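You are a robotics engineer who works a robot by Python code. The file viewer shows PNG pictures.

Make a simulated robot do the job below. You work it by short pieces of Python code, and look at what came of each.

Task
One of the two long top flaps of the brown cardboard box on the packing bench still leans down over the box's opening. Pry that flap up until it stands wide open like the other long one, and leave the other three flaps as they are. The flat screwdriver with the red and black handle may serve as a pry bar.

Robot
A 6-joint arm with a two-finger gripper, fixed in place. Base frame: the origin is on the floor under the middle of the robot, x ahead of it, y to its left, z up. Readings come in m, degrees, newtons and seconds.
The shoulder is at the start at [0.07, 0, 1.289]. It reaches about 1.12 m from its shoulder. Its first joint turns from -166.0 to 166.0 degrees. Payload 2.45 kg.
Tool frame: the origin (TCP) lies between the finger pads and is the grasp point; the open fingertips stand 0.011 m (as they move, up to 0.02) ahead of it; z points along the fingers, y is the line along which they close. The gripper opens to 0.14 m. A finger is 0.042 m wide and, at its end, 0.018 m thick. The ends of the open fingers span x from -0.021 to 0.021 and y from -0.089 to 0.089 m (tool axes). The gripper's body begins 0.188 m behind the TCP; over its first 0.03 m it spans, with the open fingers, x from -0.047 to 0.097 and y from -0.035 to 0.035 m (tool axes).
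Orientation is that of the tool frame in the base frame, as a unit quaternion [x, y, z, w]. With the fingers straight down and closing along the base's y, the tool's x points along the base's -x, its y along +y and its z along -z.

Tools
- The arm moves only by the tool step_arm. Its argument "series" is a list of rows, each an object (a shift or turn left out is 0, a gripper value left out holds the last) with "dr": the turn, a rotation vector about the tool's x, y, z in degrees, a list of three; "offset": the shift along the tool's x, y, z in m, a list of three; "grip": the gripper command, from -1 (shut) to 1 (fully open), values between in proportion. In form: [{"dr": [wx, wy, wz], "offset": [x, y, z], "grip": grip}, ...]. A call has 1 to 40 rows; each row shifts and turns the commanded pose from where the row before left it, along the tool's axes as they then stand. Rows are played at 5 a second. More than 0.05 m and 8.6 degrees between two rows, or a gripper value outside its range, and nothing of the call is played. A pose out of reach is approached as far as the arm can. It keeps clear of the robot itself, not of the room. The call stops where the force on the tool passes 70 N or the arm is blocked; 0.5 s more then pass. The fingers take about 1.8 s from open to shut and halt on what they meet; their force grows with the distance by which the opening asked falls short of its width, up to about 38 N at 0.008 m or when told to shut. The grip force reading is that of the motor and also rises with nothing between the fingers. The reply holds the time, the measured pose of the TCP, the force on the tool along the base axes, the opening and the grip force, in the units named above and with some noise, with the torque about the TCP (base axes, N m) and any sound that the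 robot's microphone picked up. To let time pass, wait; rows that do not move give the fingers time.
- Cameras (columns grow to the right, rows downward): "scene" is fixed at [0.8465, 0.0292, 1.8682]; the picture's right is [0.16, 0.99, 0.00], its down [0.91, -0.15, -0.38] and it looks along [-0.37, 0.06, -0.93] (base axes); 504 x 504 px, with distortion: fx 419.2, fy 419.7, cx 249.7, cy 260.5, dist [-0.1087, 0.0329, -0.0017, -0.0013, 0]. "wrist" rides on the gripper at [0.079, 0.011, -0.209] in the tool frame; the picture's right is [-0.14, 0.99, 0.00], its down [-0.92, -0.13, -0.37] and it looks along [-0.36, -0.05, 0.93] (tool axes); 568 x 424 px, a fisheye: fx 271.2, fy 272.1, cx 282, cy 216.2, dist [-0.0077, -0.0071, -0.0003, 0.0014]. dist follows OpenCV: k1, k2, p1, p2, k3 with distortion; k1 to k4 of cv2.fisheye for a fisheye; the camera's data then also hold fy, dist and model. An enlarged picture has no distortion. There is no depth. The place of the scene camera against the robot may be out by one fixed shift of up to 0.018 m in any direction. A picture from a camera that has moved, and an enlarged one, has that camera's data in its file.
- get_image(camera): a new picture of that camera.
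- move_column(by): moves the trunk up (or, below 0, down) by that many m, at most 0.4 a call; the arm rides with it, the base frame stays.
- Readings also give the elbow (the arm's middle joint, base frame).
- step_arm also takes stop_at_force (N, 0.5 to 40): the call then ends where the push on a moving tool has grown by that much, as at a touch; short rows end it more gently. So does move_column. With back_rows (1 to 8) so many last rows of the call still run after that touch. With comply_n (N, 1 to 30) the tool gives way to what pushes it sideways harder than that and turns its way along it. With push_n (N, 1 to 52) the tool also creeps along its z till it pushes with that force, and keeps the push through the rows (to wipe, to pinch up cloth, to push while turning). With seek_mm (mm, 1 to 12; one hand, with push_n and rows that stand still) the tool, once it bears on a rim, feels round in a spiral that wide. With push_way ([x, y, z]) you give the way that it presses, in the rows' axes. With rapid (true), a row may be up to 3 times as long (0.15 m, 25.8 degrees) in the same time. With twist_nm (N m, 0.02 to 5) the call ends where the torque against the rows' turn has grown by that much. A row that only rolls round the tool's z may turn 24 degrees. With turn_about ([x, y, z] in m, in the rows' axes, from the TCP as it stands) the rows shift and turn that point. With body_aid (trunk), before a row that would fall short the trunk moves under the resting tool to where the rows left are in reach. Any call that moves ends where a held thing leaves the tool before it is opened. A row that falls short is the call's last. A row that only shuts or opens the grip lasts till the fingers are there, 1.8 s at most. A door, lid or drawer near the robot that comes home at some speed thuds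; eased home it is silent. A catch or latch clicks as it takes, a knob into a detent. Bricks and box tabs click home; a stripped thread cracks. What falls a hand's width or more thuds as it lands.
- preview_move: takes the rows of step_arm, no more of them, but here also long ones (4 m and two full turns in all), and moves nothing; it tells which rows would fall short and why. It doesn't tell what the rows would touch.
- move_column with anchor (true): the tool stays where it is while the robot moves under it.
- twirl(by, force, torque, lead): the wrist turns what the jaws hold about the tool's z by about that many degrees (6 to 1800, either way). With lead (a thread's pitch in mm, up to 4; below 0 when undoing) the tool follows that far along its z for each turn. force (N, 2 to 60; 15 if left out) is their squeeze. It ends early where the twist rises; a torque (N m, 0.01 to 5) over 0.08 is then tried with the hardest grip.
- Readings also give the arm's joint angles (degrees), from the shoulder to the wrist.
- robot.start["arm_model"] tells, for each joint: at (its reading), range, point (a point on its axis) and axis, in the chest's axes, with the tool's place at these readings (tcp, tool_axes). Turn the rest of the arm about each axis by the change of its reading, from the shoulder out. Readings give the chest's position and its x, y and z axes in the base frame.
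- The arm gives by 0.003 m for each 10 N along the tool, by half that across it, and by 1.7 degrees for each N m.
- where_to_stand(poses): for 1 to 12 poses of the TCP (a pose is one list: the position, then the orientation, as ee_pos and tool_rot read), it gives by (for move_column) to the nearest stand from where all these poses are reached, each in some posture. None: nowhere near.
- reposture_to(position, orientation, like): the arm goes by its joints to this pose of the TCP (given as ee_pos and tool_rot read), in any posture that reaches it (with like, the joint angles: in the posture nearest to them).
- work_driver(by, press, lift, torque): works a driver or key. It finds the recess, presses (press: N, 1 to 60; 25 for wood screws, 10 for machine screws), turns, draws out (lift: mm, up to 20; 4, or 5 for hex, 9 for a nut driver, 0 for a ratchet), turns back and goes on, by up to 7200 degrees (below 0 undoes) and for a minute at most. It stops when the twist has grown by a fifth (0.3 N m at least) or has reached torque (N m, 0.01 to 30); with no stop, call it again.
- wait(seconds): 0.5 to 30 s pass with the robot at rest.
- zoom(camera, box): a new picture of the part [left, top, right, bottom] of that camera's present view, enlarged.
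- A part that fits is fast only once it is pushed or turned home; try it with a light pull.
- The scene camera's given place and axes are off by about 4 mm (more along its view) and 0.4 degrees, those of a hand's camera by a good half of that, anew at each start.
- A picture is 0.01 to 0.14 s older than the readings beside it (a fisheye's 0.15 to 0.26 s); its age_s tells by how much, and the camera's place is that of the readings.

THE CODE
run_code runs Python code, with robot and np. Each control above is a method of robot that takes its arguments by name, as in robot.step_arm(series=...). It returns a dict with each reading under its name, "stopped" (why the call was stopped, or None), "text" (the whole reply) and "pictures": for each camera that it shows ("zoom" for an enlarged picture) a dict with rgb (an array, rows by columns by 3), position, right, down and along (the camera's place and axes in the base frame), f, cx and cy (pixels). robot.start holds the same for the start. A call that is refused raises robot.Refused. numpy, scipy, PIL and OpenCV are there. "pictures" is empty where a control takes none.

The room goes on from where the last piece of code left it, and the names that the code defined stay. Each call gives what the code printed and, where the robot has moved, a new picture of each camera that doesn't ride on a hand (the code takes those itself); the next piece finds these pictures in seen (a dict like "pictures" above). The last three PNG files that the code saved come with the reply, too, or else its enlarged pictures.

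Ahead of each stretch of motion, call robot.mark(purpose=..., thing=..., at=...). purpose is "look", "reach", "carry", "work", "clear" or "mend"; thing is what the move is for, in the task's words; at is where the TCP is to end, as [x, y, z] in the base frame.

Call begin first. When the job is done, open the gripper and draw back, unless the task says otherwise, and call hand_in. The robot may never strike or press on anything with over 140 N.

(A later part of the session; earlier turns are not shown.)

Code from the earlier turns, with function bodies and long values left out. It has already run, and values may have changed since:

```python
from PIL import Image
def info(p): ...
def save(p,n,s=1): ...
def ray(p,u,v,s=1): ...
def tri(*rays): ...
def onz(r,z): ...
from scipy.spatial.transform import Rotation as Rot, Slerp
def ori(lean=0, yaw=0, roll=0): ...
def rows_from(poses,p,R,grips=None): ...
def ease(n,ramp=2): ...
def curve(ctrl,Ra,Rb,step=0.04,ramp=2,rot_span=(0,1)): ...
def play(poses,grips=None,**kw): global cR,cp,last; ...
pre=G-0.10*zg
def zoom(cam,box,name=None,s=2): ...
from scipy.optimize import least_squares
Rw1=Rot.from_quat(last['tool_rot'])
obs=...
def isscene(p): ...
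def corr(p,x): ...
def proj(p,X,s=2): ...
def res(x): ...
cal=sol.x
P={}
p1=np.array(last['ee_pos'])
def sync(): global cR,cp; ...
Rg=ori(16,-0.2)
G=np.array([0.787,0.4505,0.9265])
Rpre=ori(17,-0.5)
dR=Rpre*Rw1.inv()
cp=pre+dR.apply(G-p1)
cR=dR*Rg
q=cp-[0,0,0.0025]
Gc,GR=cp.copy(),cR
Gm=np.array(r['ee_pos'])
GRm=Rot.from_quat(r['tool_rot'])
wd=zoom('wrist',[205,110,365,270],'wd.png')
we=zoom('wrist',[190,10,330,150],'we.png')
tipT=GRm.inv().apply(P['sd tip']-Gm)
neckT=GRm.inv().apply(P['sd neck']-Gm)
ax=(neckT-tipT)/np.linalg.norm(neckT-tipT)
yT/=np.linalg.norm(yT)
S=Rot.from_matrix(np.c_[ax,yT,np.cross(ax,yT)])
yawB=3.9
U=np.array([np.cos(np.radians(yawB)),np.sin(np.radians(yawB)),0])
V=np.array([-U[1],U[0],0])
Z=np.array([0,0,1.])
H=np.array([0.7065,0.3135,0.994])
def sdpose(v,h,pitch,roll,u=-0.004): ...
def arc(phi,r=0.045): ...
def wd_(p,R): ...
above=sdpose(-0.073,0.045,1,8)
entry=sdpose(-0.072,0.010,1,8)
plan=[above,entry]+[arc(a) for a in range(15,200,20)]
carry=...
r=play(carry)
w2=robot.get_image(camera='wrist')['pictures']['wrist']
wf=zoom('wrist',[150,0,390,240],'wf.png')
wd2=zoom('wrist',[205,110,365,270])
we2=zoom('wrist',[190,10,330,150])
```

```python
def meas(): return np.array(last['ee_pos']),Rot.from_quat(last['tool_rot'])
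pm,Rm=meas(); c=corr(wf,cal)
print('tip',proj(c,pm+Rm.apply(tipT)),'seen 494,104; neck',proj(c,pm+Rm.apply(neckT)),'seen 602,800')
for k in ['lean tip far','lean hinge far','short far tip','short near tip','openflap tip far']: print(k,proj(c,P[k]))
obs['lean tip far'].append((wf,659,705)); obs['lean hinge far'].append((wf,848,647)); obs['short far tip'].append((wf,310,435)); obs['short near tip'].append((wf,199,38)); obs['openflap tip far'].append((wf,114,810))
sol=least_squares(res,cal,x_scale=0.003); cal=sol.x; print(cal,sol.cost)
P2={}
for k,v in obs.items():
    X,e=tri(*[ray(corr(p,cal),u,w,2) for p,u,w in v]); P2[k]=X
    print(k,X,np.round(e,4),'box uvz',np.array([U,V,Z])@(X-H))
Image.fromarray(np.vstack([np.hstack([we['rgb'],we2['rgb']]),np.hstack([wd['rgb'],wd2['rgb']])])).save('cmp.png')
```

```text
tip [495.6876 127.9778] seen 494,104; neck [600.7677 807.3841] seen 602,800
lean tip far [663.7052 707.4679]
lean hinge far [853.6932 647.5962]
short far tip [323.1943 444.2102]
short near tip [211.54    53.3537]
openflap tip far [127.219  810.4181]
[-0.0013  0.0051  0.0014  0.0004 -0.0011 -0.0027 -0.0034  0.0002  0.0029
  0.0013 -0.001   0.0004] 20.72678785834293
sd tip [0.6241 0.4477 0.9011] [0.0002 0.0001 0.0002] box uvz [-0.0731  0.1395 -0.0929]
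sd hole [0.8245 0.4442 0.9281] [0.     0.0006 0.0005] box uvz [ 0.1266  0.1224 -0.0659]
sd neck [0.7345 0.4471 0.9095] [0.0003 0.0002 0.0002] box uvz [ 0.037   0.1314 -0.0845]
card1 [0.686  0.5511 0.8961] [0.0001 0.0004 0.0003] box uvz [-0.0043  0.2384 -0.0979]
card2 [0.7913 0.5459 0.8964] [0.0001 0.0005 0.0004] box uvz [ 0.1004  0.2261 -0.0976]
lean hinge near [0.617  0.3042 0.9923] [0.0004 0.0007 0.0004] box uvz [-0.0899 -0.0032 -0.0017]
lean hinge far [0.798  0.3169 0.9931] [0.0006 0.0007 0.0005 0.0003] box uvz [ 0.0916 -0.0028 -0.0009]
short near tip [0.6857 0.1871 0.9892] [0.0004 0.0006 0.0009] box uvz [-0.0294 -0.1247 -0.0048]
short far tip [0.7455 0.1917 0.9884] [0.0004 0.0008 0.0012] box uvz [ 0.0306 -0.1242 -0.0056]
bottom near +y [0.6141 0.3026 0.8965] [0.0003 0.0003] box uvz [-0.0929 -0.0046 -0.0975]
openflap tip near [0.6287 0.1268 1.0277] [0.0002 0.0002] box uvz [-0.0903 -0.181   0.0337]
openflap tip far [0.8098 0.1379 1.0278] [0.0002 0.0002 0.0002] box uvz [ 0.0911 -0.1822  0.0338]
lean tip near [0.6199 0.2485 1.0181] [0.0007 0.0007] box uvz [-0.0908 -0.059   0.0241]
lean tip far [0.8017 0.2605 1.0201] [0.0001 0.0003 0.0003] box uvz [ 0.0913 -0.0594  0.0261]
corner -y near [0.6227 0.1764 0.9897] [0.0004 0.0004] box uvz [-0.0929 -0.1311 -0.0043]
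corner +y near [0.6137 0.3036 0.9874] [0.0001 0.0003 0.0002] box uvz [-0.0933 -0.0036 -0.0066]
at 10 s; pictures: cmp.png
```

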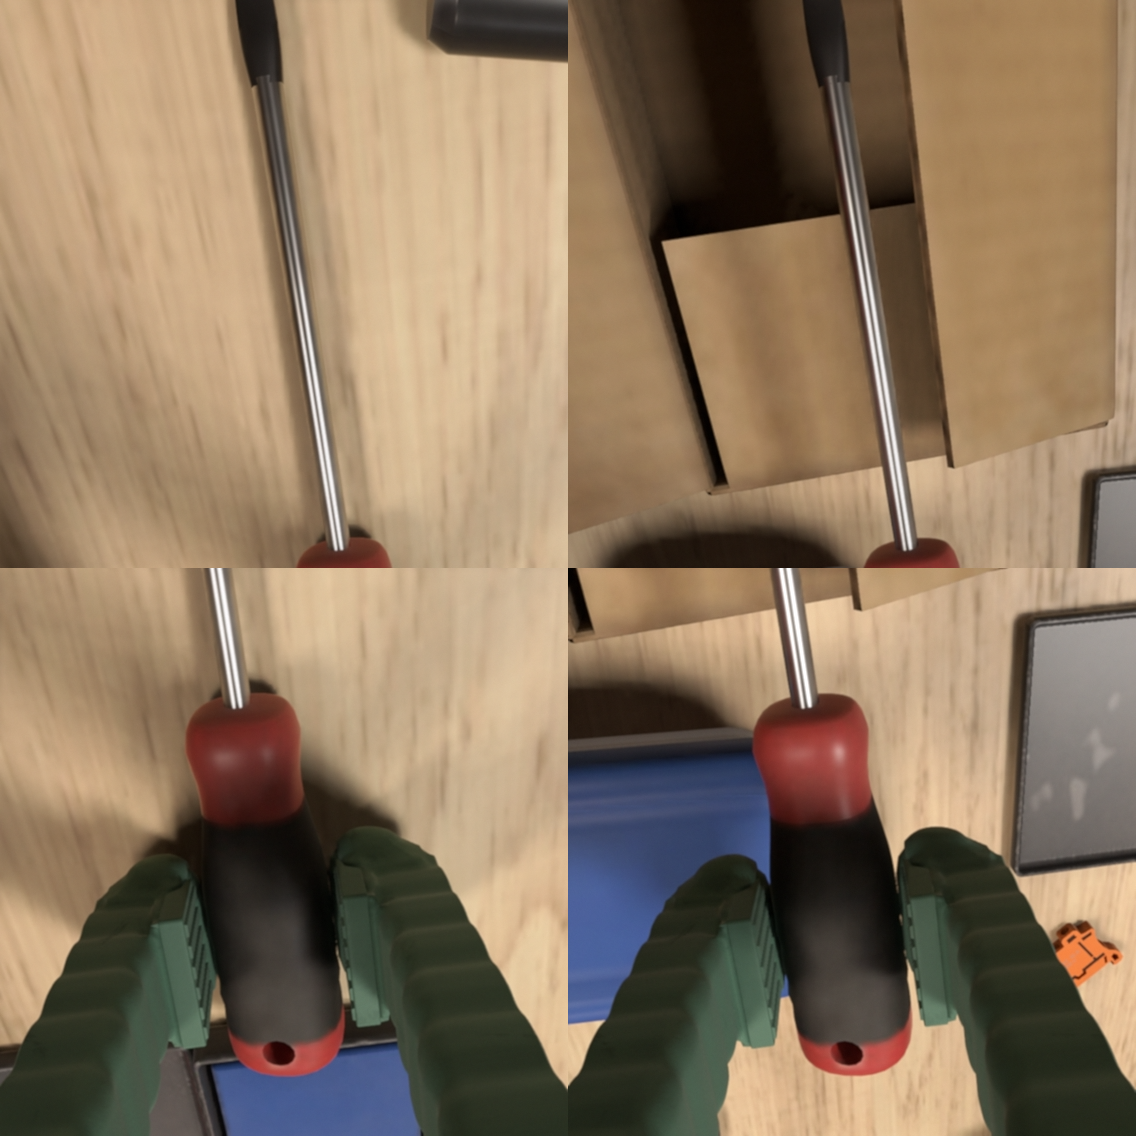

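```python
H=H-0.002*V-0.001*Z
def arc(phi,r=0.047):
    f=np.clip((phi-15)/150,0,1.3)
    return sdpose(-r*np.cos(np.radians(phi)),r*np.sin(np.radians(phi)),0.5+2*f,10+15*f)
dip=[sdpose(v,h,pt,ro) for v,h,pt,ro in [(-0.071,0.041,1,8),(-0.071,0.031,0.9,8),(-0.071,0.020,0.8,8.2),(-0.068,0.012,0.7,8.5),(-0.061,0.010,0.6,9),(-0.053,0.010,0.5,9.5)]]
up=[arc(a) for a in (15,23,31,39,47,55,63,70,75)]
robot.mark(purpose='work',thing='leaning long flap of the cardboard box',at=up[-1][0].tolist())
r=play(dip+up)
wg=zoom('wrist',[150,0,390,240],'wg.png'); sg=zoom('scene',[270,285,410,425],'sg.png')
```

```text
time_s: 13.5
ee_pos: [0.8666, 0.307, 1.0488]
tool_rot: [-0.026, 0.984, 0.142, 0.108]
ft_force: [1.4, 0.4, -1.9]
torque: [0.06, -0.05, 0.05]
opening: 0.0331
grasp_force: 37.8
joint angles: [-16.5, 63.1, 0.0, 46.8, 15.3, 54.7, 6.3]
elbow: [0.4433, 0.1099, 1.4431]
joints allow a turn about the tool's z of: [160.0, -180.0]
trunk travel left (down, up): [-0.099, 0.131]
chest position: [0.0398, -0.0001, 1.2875]
chest axes: [[1.0, 0.0, -0.0001], [0.0, 1.0, 0.0001], [0.0001, -0.0001, 1.0]]
rows 15 err [-0.002  -0.0008 -0.0011] [-0.0896 -0.2152  0.1975]
at 13 s; pictures: scene, wg.png, sg.png
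```

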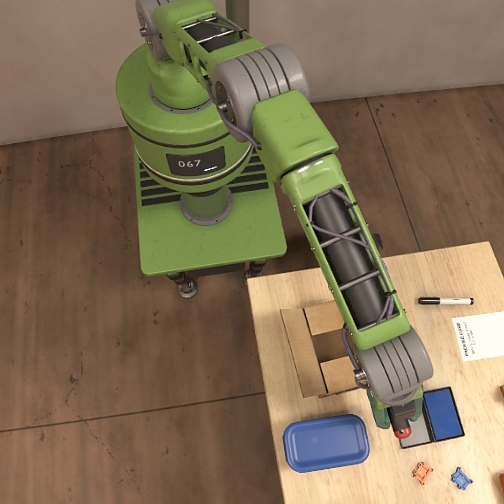

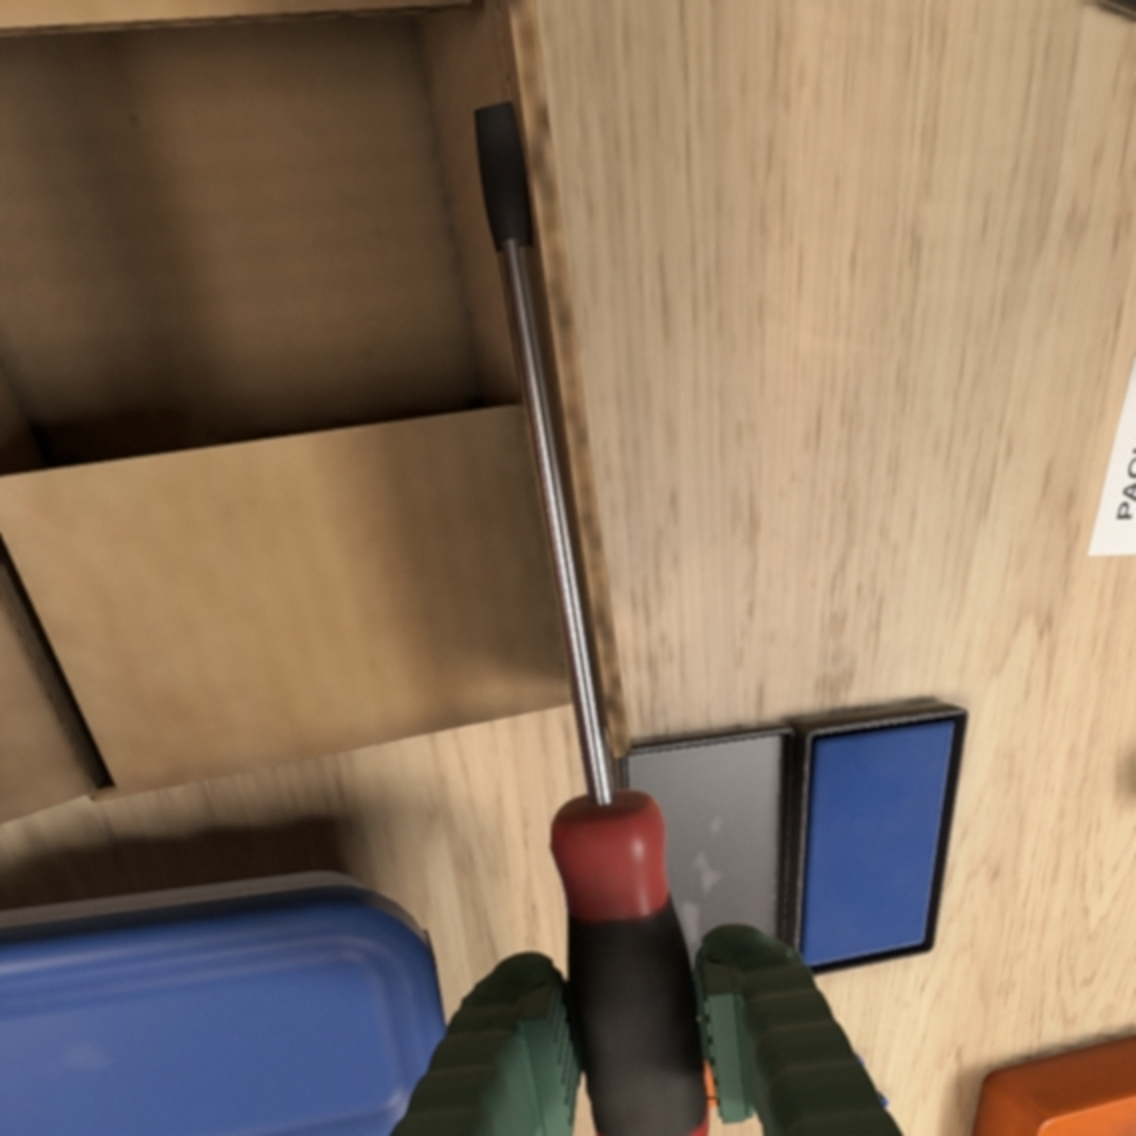

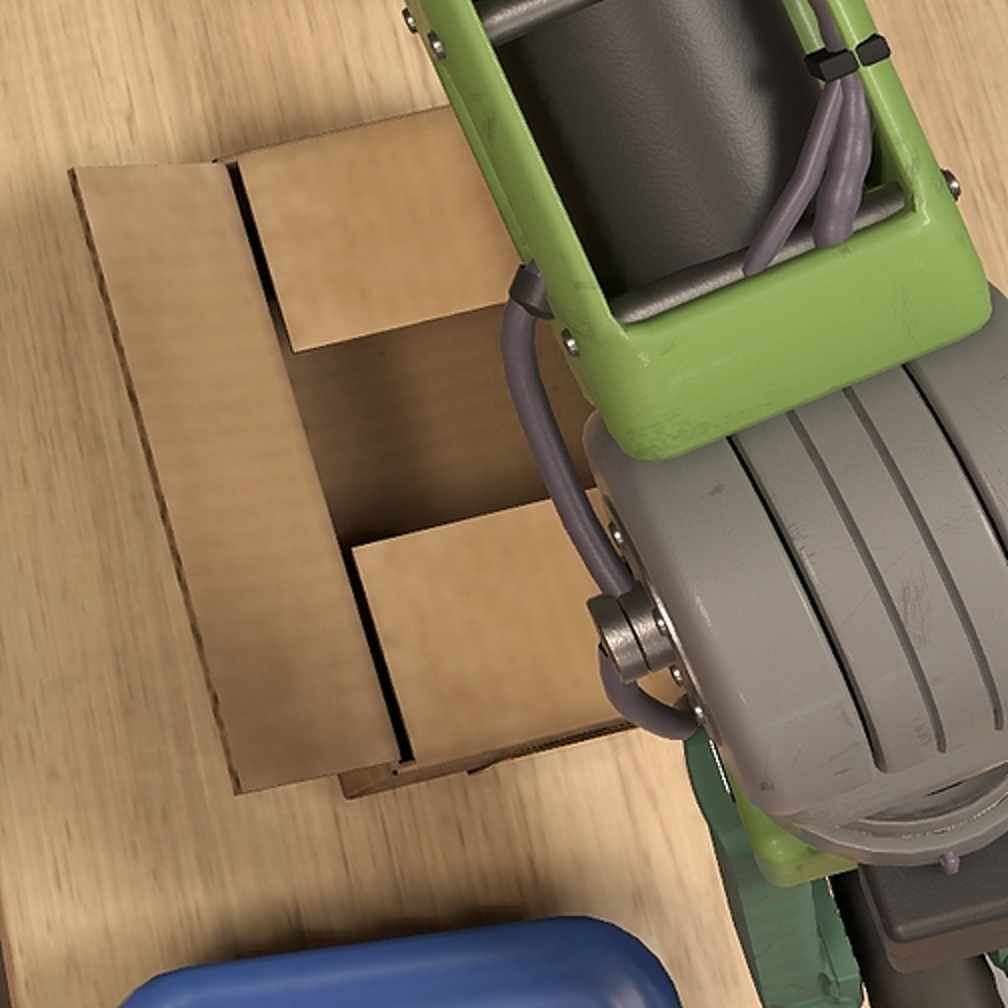

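```python
up=[arc(a) for a in (79,86,94,102,110,117,122)]
robot.mark(purpose='work',thing='leaning long flap of the cardboard box',at=up[-1][0].tolist())
r=play(up)
wh=zoom('wrist',[150,0,390,240],'wh.png'); sh=zoom('scene',[270,285,410,425],'sh.png')
```

```text
time_s: 15.2
ee_pos: [0.8659, 0.3452, 1.0463]
tool_rot: [-0.022, 0.977, 0.182, 0.111]
ft_force: [0.2, 0.1, -0.3]
torque: [0.02, -0.02, 0.01]
opening: 0.0331
grasp_force: 37.8
joint angles: [-17.4, 63.8, 0.0, 47.2, 20.9, 52.2, 4.4]
elbow: [0.4431, 0.1157, 1.437]
joints allow a turn about the tool's z of: [160.0, -170.0]
trunk travel left (down, up): [-0.099, 0.131]
chest position: [0.04, 0.0001, 1.2875]
chest axes: [[1.0, 0.0, -0.0002], [0.0, 1.0, 0.0], [0.0002, 0.0, 1.0]]
rows 7 err [-0.0001  0.0011  0.0004] [-0.1387 -0.1614  0.0652]
at 15 s; pictures: scene, wh.png, sh.png
```

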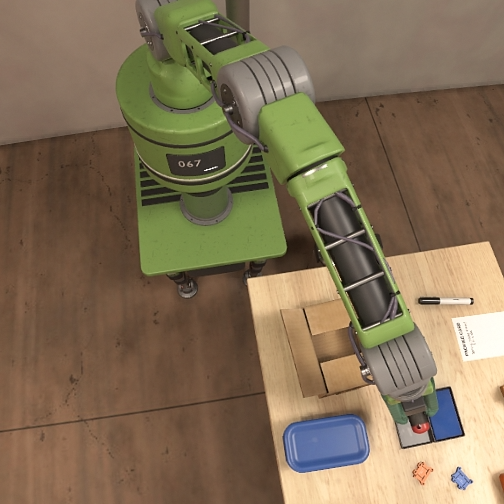

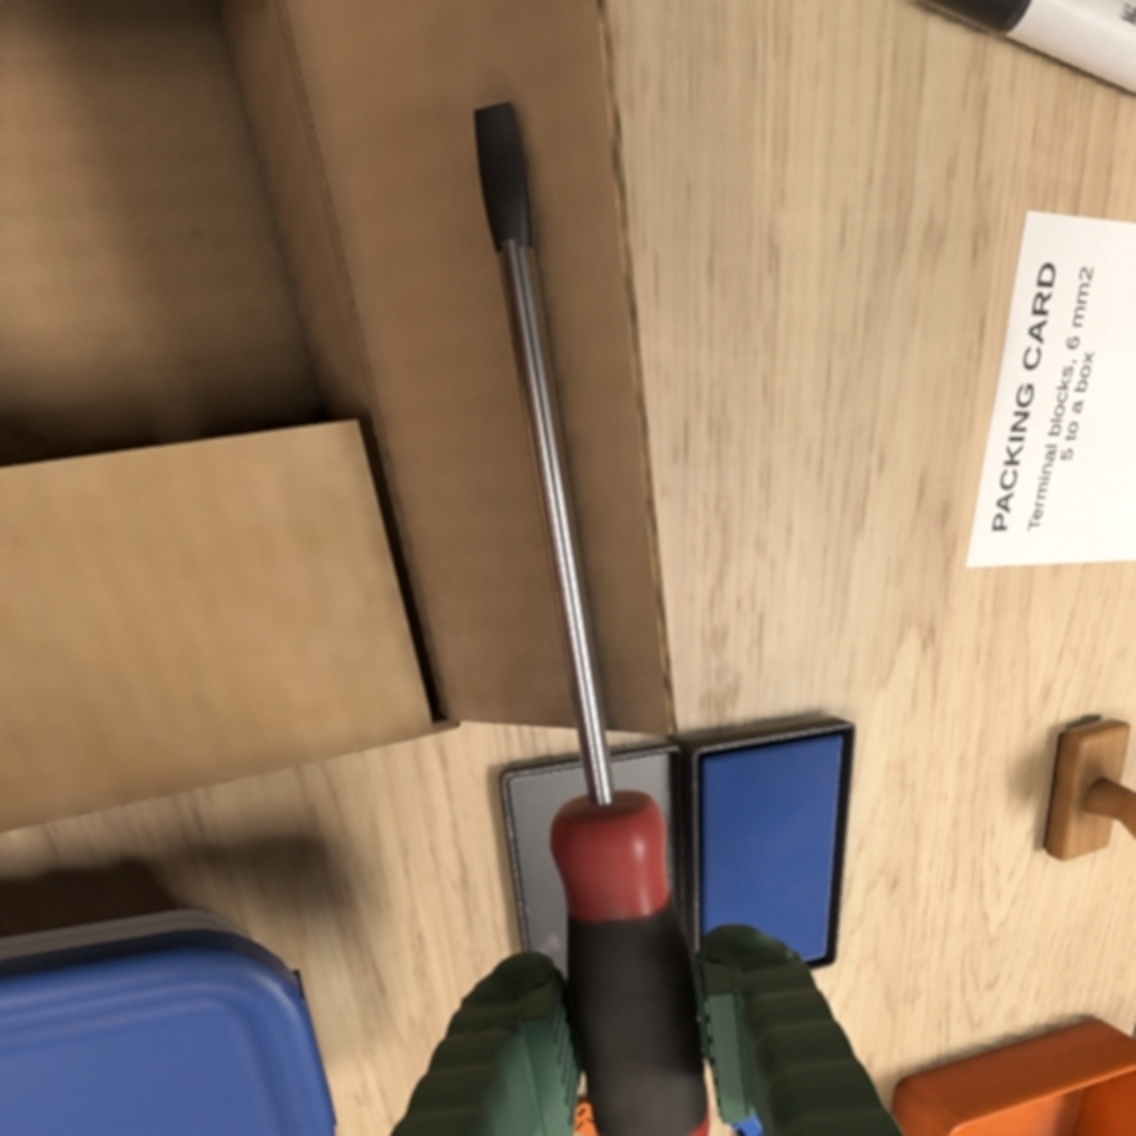

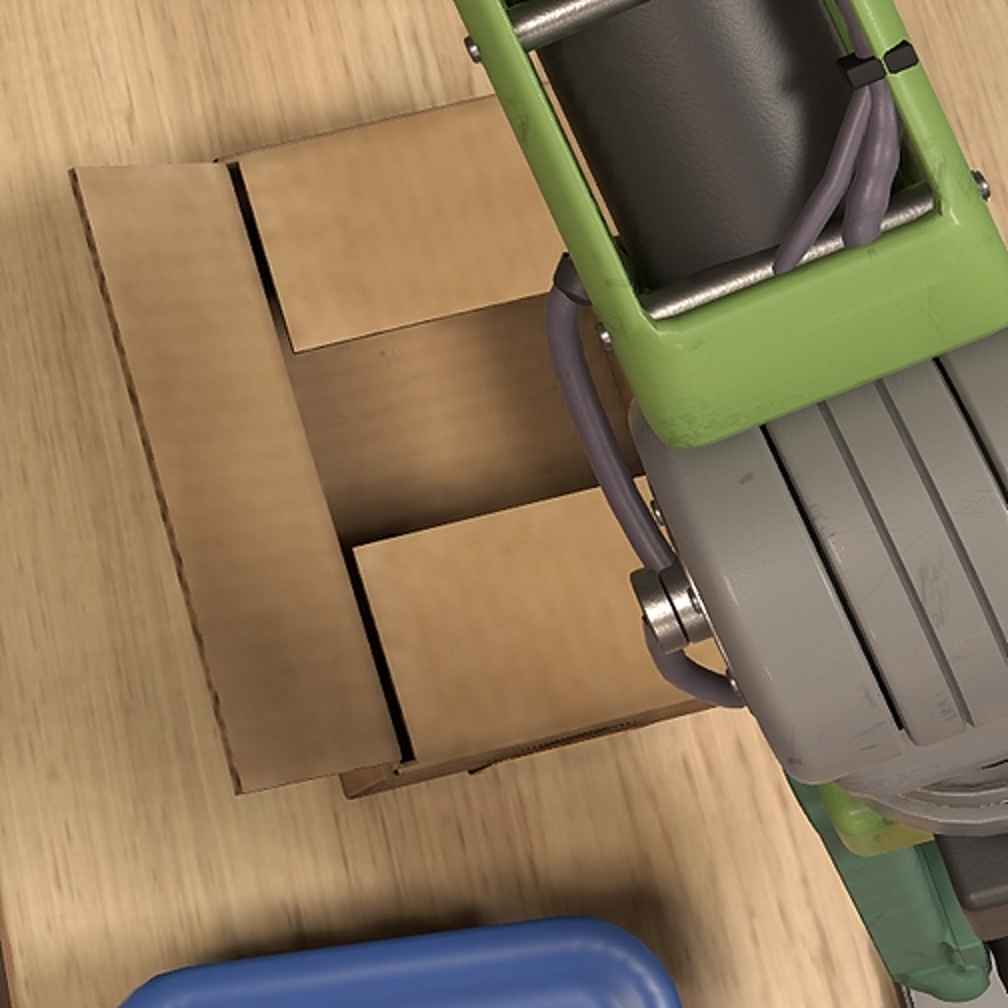

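```python
def onend(p,u,v,u0=0.0913,cc=None):
    o,d=ray(corr(p,cal if cc is None else cc),u,v,2); X=o+d*(u0-(o-H)@U)/(d@U); return np.array([V,Z])@(X-H)
def ang(p,tipuv,hinge=(-0.002,-0.001),L=0.0625):
    o,d=ray(corr(p,cal),*tipuv,2); best=[]
    for a in np.arange(0,220,0.5):
        X=H+0.0913*U+(hinge[0]-L*np.cos(np.radians(a)))*V+(hinge[1]+L*np.sin(np.radians(a)))*Z
        best.append((round(float(np.linalg.norm(np.cross(X-o,d))),4),a))
    return min(best)
print(onend(wh,673,735),onend(wh,447,720),ang(wh,(673,735)),ang(wg,(622,757)),ang(wf,(657,705)))
up=[arc(a) for a in (126,133,140,147,152,155)]
robot.mark(purpose='work',thing='leaning long flap of the cardboard box',at=up[-1][0].tolist())
r=play(up)
wi=zoom('wrist',[150,0,390,240],'wi.png'); si=zoom('scene',[270,285,410,425],'si.png')
```

```text
[0.0347 0.0522] [-0.0022 -0.0004] (0.001, np.float64(127.0)) (0.0003, np.float64(79.0)) (0.0002, np.float64(27.0))
time_s: 16.9
ee_pos: [0.8639, 0.3615, 1.0252]
tool_rot: [-0.017, 0.971, 0.211, 0.109]
ft_force: [0.5, 0.0, 0.1]
torque: [0.02, 0.06, 0.01]
opening: 0.0331
grasp_force: 37.9
joint angles: [-17.4, 65.4, 0.0, 48.0, 25.9, 49.8, 1.4]
elbow: [0.4467, 0.1186, 1.4249]
joints allow a turn about the tool's z of: [170.0, -170.0]
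trunk travel left (down, up): [-0.099, 0.131]
chest position: [0.0397, 0.0001, 1.2875]
chest axes: [[1.0, 0.0, 0.0], [0.0, 1.0, -0.0001], [0.0, 0.0001, 1.0]]
rows 6 err [-0.0008  0.0001 -0.0018] [-0.0278  0.382  -0.186 ]
at 17 s; pictures: scene, wi.png, si.png
```

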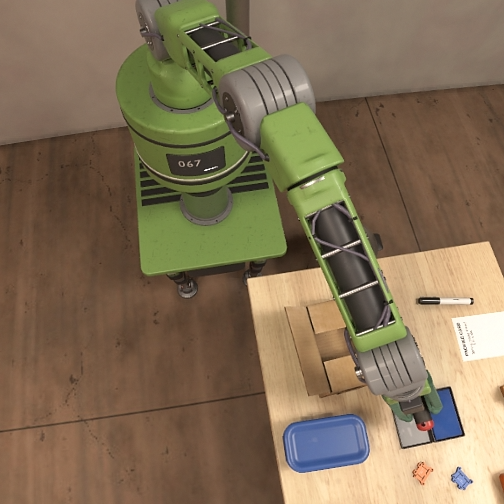

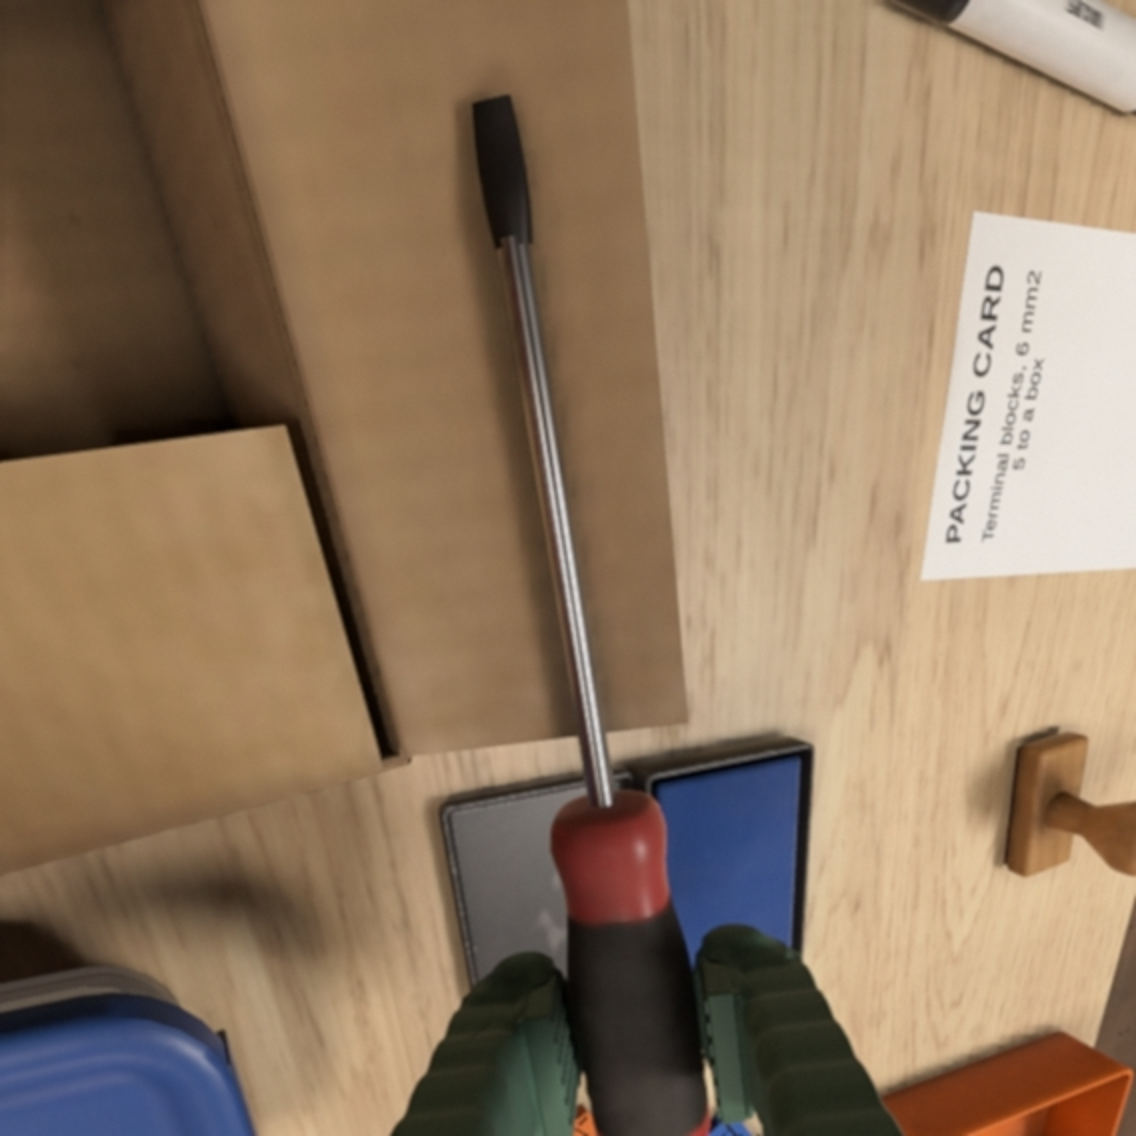

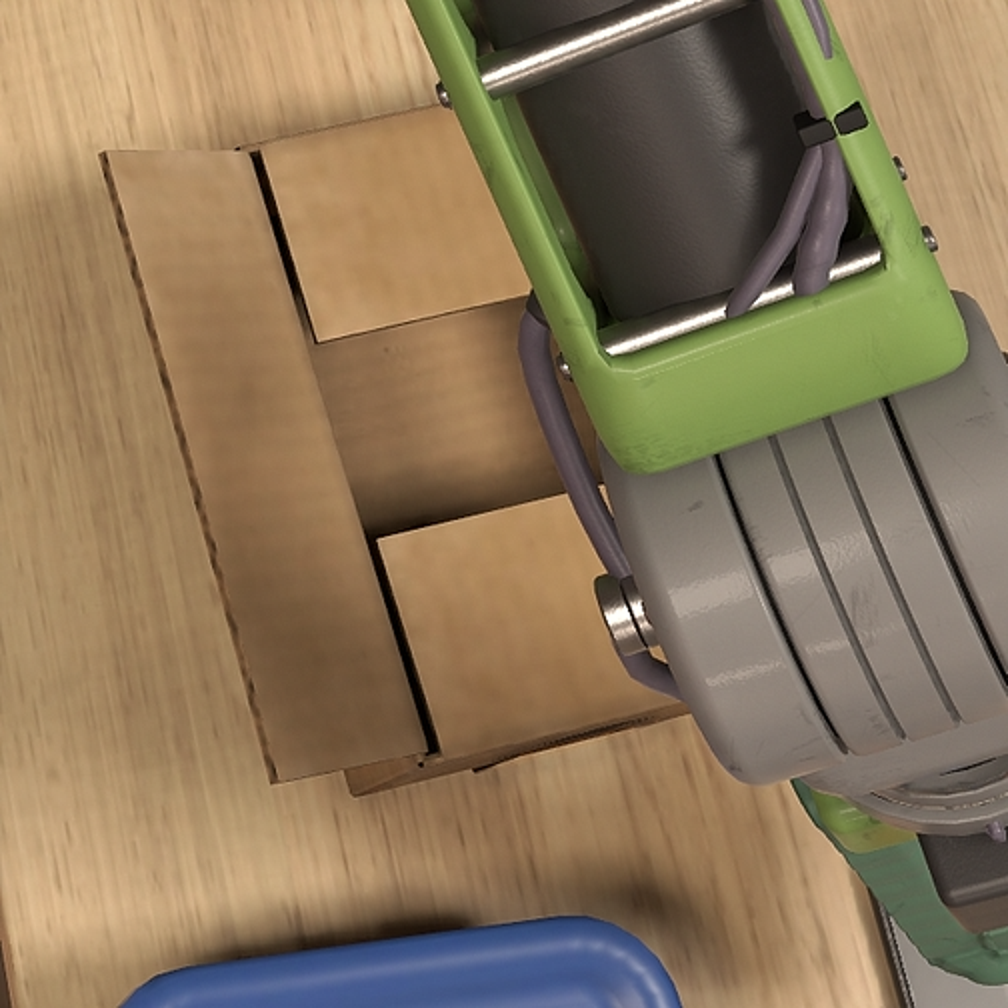

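```python
a,b=onend(wi,688,722),onend(wi,399,756); print(a,b,180-np.degrees(np.arctan2(*(a-b)[::-1])),np.linalg.norm(a-b))
back=[arc(152),arc(148),arc(144),arc(140),arc(135,0.049),arc(129,0.054),arc(125,0.062),arc(123,0.068)]
robot.mark(purpose='clear',thing='long flap of the cardboard box',at=back[-1][0].tolist())
r=play(back)
wj=zoom('wrist',[150,0,390,240],'wj.png'); sj=zoom('scene',[270,285,410,425],'sj.png')
```

```text
[0.0597 0.0252] [ 0.0018 -0.0032] 153.9042750517586 0.0645575359986468
time_s: 19.0
ee_pos: [0.8646, 0.3566, 1.0625]
tool_rot: [-0.022, 0.977, 0.183, 0.11]
ft_force: [-0.6, 0.5, -0.2]
torque: [0.01, -0.04, 0.01]
opening: 0.0331
grasp_force: 38.2
joint angles: [-18.3, 63.4, 0.0, 45.5, 20.1, 53.8, 6.2]
elbow: [0.4411, 0.1218, 1.4349]
joints allow a turn about the tool's z of: [160.0, -180.0]
trunk travel left (down, up): [-0.099, 0.131]
chest position: [0.0399, 0.0001, 1.2875]
chest axes: [[1.0, 0.0, -0.0002], [0.0, 1.0, -0.0001], [0.0002, 0.0001, 1.0]]
rows 8 err [-0.0006  0.0004 -0.0006] [-0.1298 -0.0406  0.0953]
at 19 s; pictures: scene, wj.png, sj.png
```

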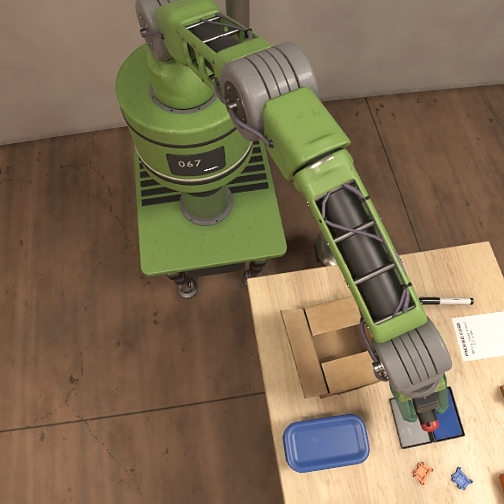

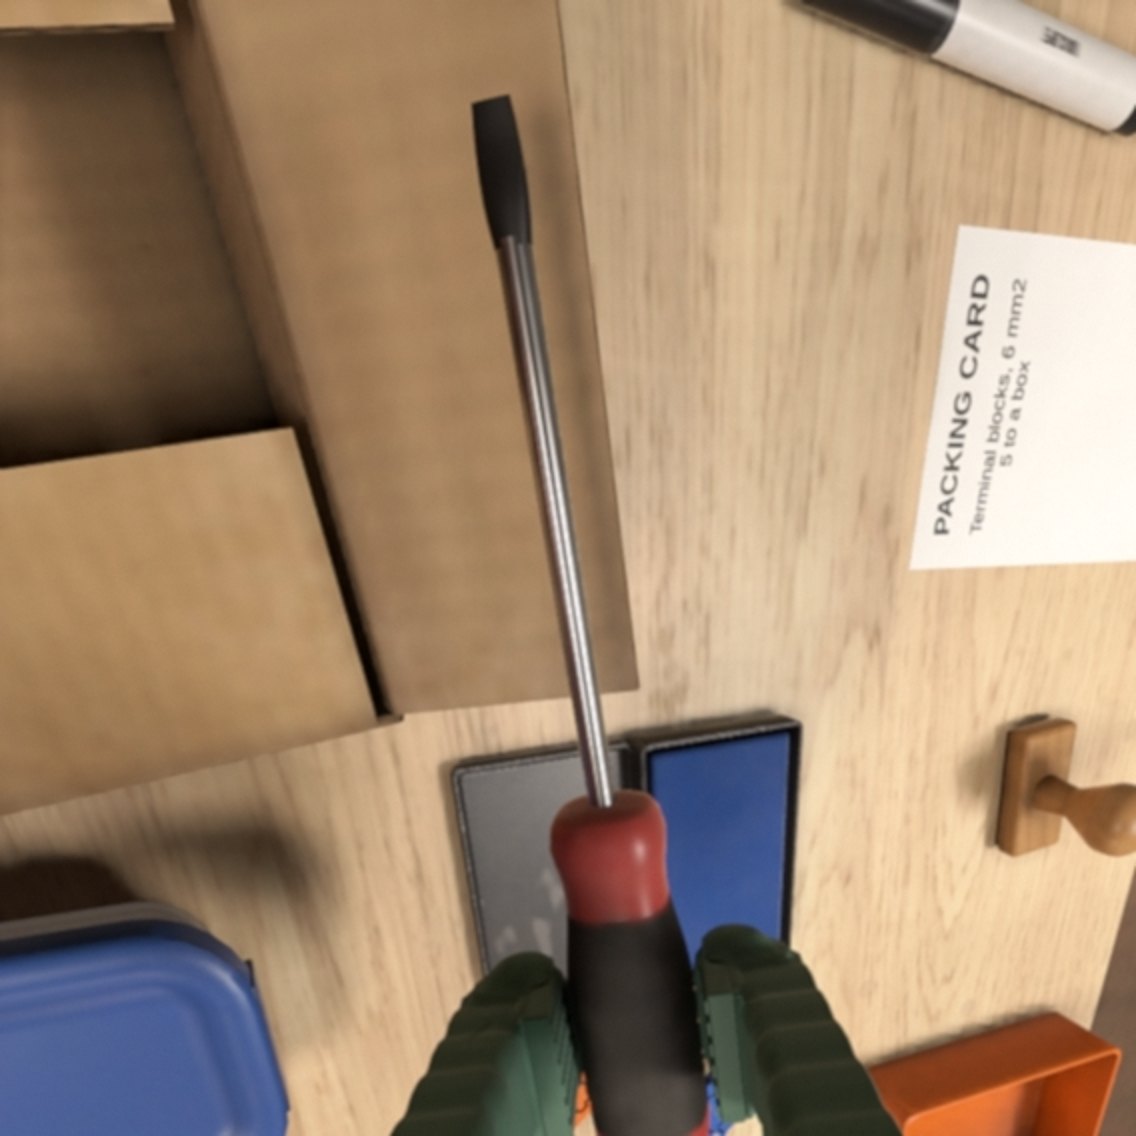

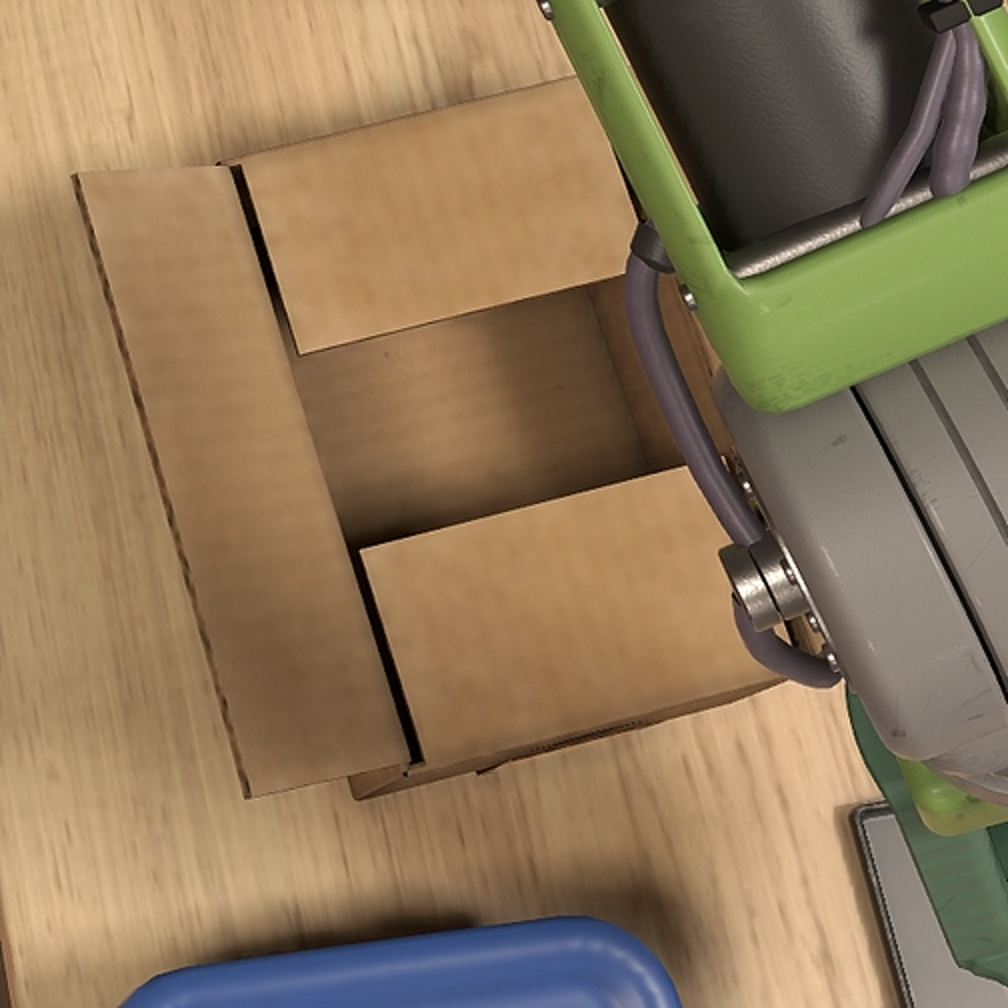

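```python
a,b=onend(wj,638,688,0.093),onend(wj,391,714,0.093); fa=180-np.degrees(np.arctan2(*(a-b)[::-1])); print(a,b,fa,np.linalg.norm(a-b))
assert 135<fa<160
put=Gc+[-0.004,0.001,0]
over=put+[0,0,0.008]
ret=curve([cp,[0.85,0.41,1.068],[0.80,0.452,1.03],over+[0,0,0.04],over],cR,GR,step=0.035,rot_span=(0.05,0.85),ramp=3)
for p,R in ret: print(p,'tip',p+R.apply(tipT),round(wd_(p,R),3))
print(robot.preview_move(series=rows_from(ret,cp,cR))['text'])
```

```text
[0.061  0.0153] [ 0.0008 -0.0142] 153.8876350496408 0.06707304664944522
[0.863  0.3638 1.0637] tip [0.6979 0.3557 1.0506] 0.771
[0.8579 0.3786 1.0641] tip [0.6928 0.3713 1.0506] 0.772
[0.8485 0.4001 1.0623] tip [0.6834 0.3942 1.0479] 0.774
[0.8315 0.4248 1.0536] tip [0.6665 0.4207 1.0379] 0.774
[0.8114 0.4418 1.0366] tip [0.6465 0.4393 1.0195] 0.769
[0.7957 0.4511 1.0114] tip [0.6309 0.4502 0.9928] 0.768
[0.7883 0.4513 0.9809] tip [0.6237 0.4519 0.9608] 0.77
[0.7858 0.4511 0.9575] tip [0.6214 0.4524 0.9366] 0.773
[0.7852 0.4511 0.9418] tip [0.6207 0.4524 0.9209] 0.773
[0.7851 0.4511 0.9339] tip [0.6207 0.4524 0.913 ] 0.773
every row is in reach
at 19 s; pictures: scene
```

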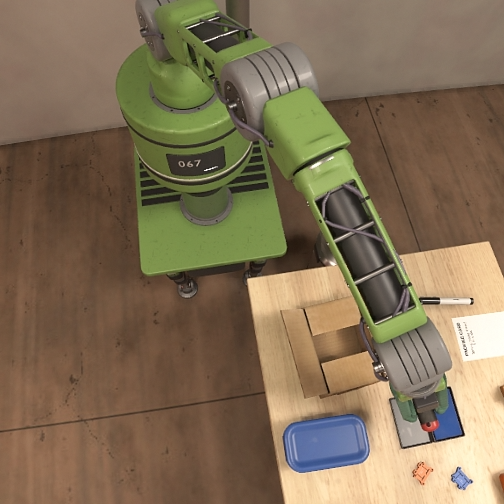

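```python
robot.mark(purpose='carry',thing='flat screwdriver back to its place on the bench',at=put.tolist())
r=play(ret)
r=play([(put+[0,0,dz],GR) for dz in (0.005,0.0025,0.0005,-0.001)],stop_at_force=4)
wk=zoom('wrist',[150,0,390,240],'wk.png'); sk=zoom('scene',[370,285,490,405],'sk.png')
```

```text
time_s: 21.4
ee_pos: [0.7832, 0.4503, 0.9328]
tool_rot: [0.0, 0.99, 0.001, 0.139]
ft_force: [0.0, 0.2, -1.0]
torque: [-0.01, -0.05, 0.01]
opening: 0.0331
grasp_force: 37.9
joint angles: [-35.6, 72.5, 0.0, 44.0, -11.7, 50.9, 42.0]
elbow: [0.4018, 0.2378, 1.3773]
joints allow a turn about the tool's z of: [130.0, -210.0]
trunk travel left (down, up): [-0.099, 0.131]
chest position: [0.0395, -0.0001, 1.2875]
chest axes: [[1.0, 0.0, 0.0001], [0.0, 1.0, 0.0001], [-0.0001, -0.0001, 1.0]]
rows 10 err [-0.0019 -0.0008 -0.0011] [-0.1249 -0.0059 -0.0148]
time_s: 22.4
ee_pos: [0.7849, 0.4508, 0.9243]
tool_rot: [0.0, 0.99, 0.001, 0.139]
ft_force: [-0.3, -0.1, 0.7]
torque: [0.02, -0.07, 0.0]
opening: 0.0331
grasp_force: 37.8
joint angles: [-35.6, 73.4, 0.0, 43.3, -11.7, 50.6, 42.0]
elbow: [0.4016, 0.2427, 1.3704]
joints allow a turn about the tool's z of: [130.0, -210.0]
trunk travel left (down, up): [-0.099, 0.131]
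chest position: [0.0397, -0.0, 1.2875]
chest axes: [[1.0, 0.0, 0.0], [0.0, 1.0, 0.0], [0.0, 0.0, 1.0]]
rows 4 err [-0.0002 -0.0003 -0.0006] [-0.1249 -0.0059 -0.0148]
at 22 s; pictures: scene, wk.png, sk.png
```

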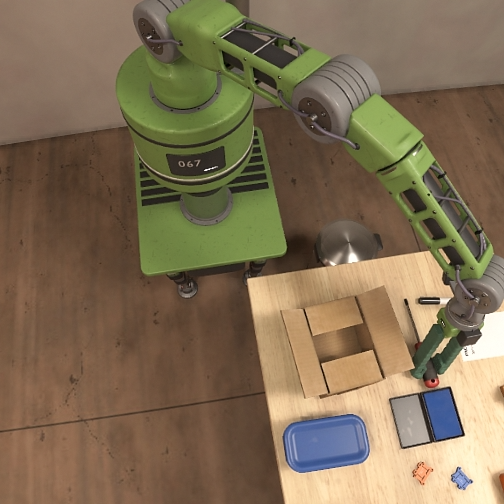

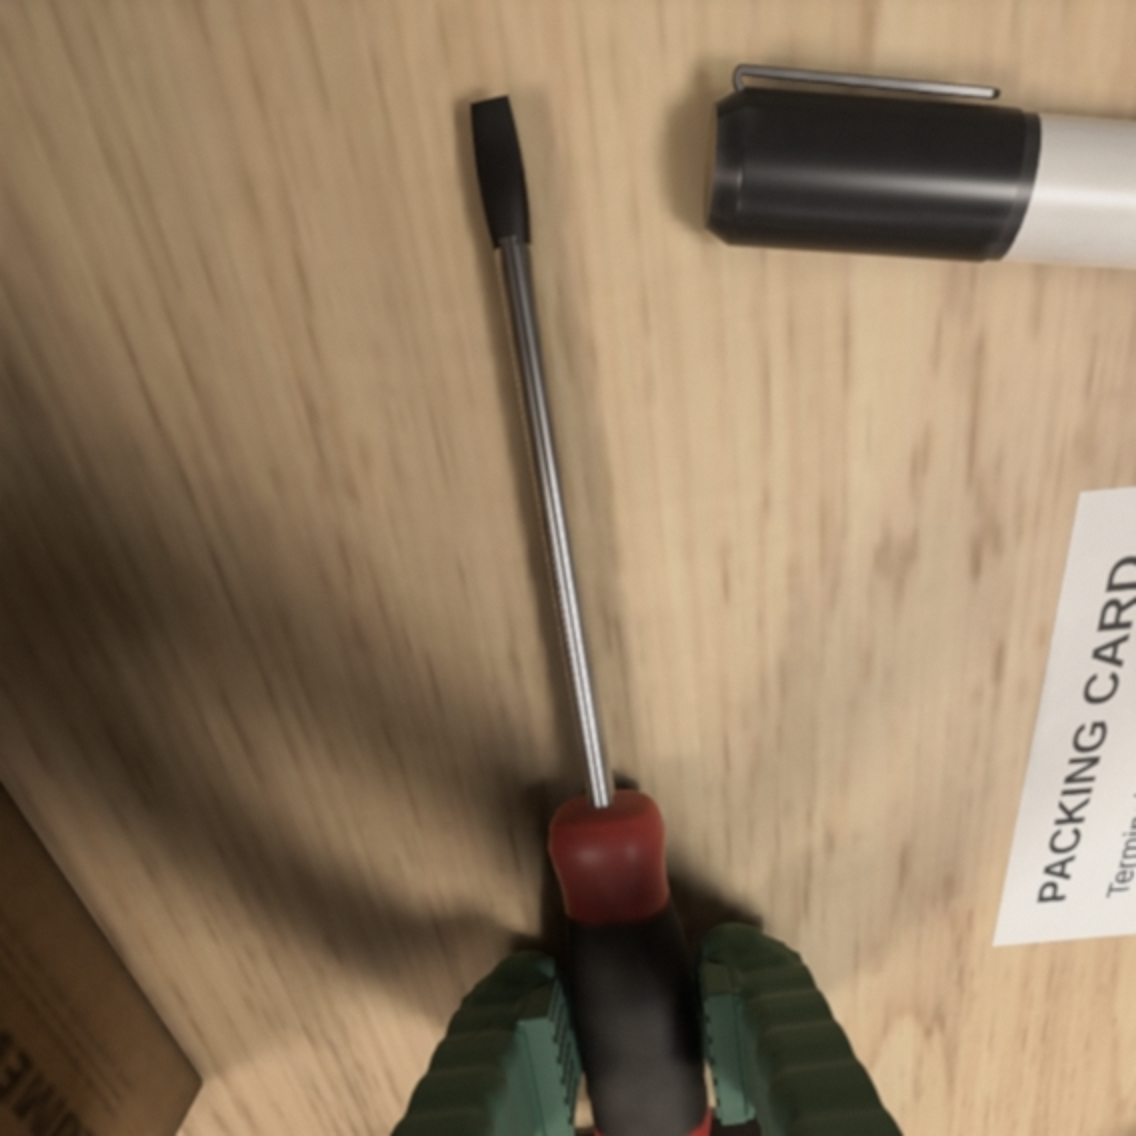

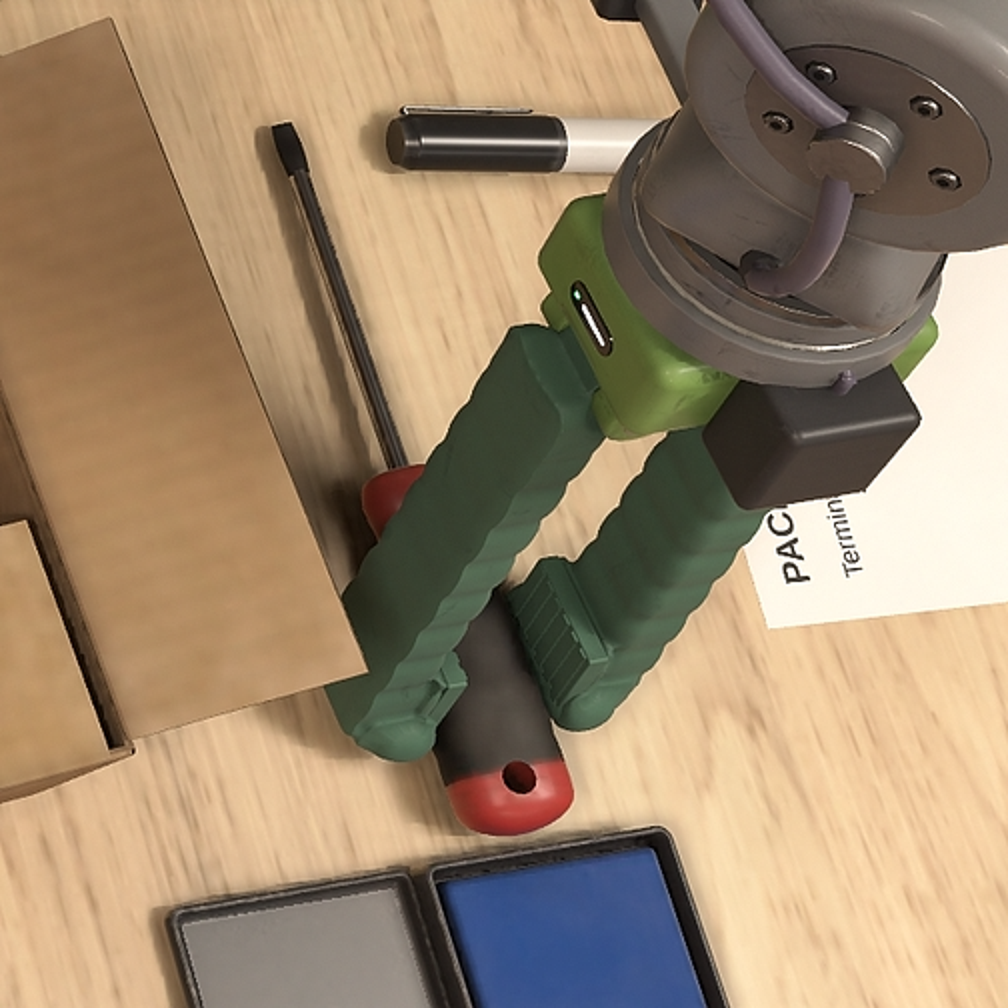

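```python
end=np.array([0.70,0.455,1.17])
robot.mark(purpose='clear',thing='flat screwdriver with the red and black handle',at=end.tolist())
zt=cR.apply([0,0,1])
out=curve([cp,cp-0.12*zt,end],cR,cR,step=0.04,ramp=3)
r=play([(cp,cR)]+out,[-0.2]+[(1 if p[2]>1.10 else None) for p,_ in out])
w3=robot.get_image(camera='wrist')['pictures']['wrist']; save(w3,'w3.png',2)
sl=zoom('scene',[270,255,470,455],'sl.png'); wl=zoom('wrist',[90,60,250,220],'wl.png')
```

```text
time_s: 25.7
ee_pos: [0.7004, 0.4536, 1.169]
tool_rot: [-0.001, 0.99, 0.002, 0.141]
ft_force: [1.3, -0.8, -0.4]
torque: [0.0, 0.02, 0.05]
opening: 0.1319
grasp_force: 0.0
joint angles: [-40.0, 45.8, 0.0, 61.1, -11.8, 60.9, 44.7]
elbow: [0.3207, 0.2134, 1.5503]
joints allow a turn about the tool's z of: [120.0, -210.0]
trunk travel left (down, up): [-0.099, 0.131]
chest position: [0.0397, -0.0, 1.2875]
chest axes: [[1.0, 0.0, 0.0], [0.0, 1.0, 0.0], [0.0, 0.0, 1.0]]
rows 11 err [ 0.0004 -0.0014 -0.001 ] [-0.0273 -0.2331  0.1141]
at 26 s; pictures: scene, w3.png, sl.png, wl.png
```

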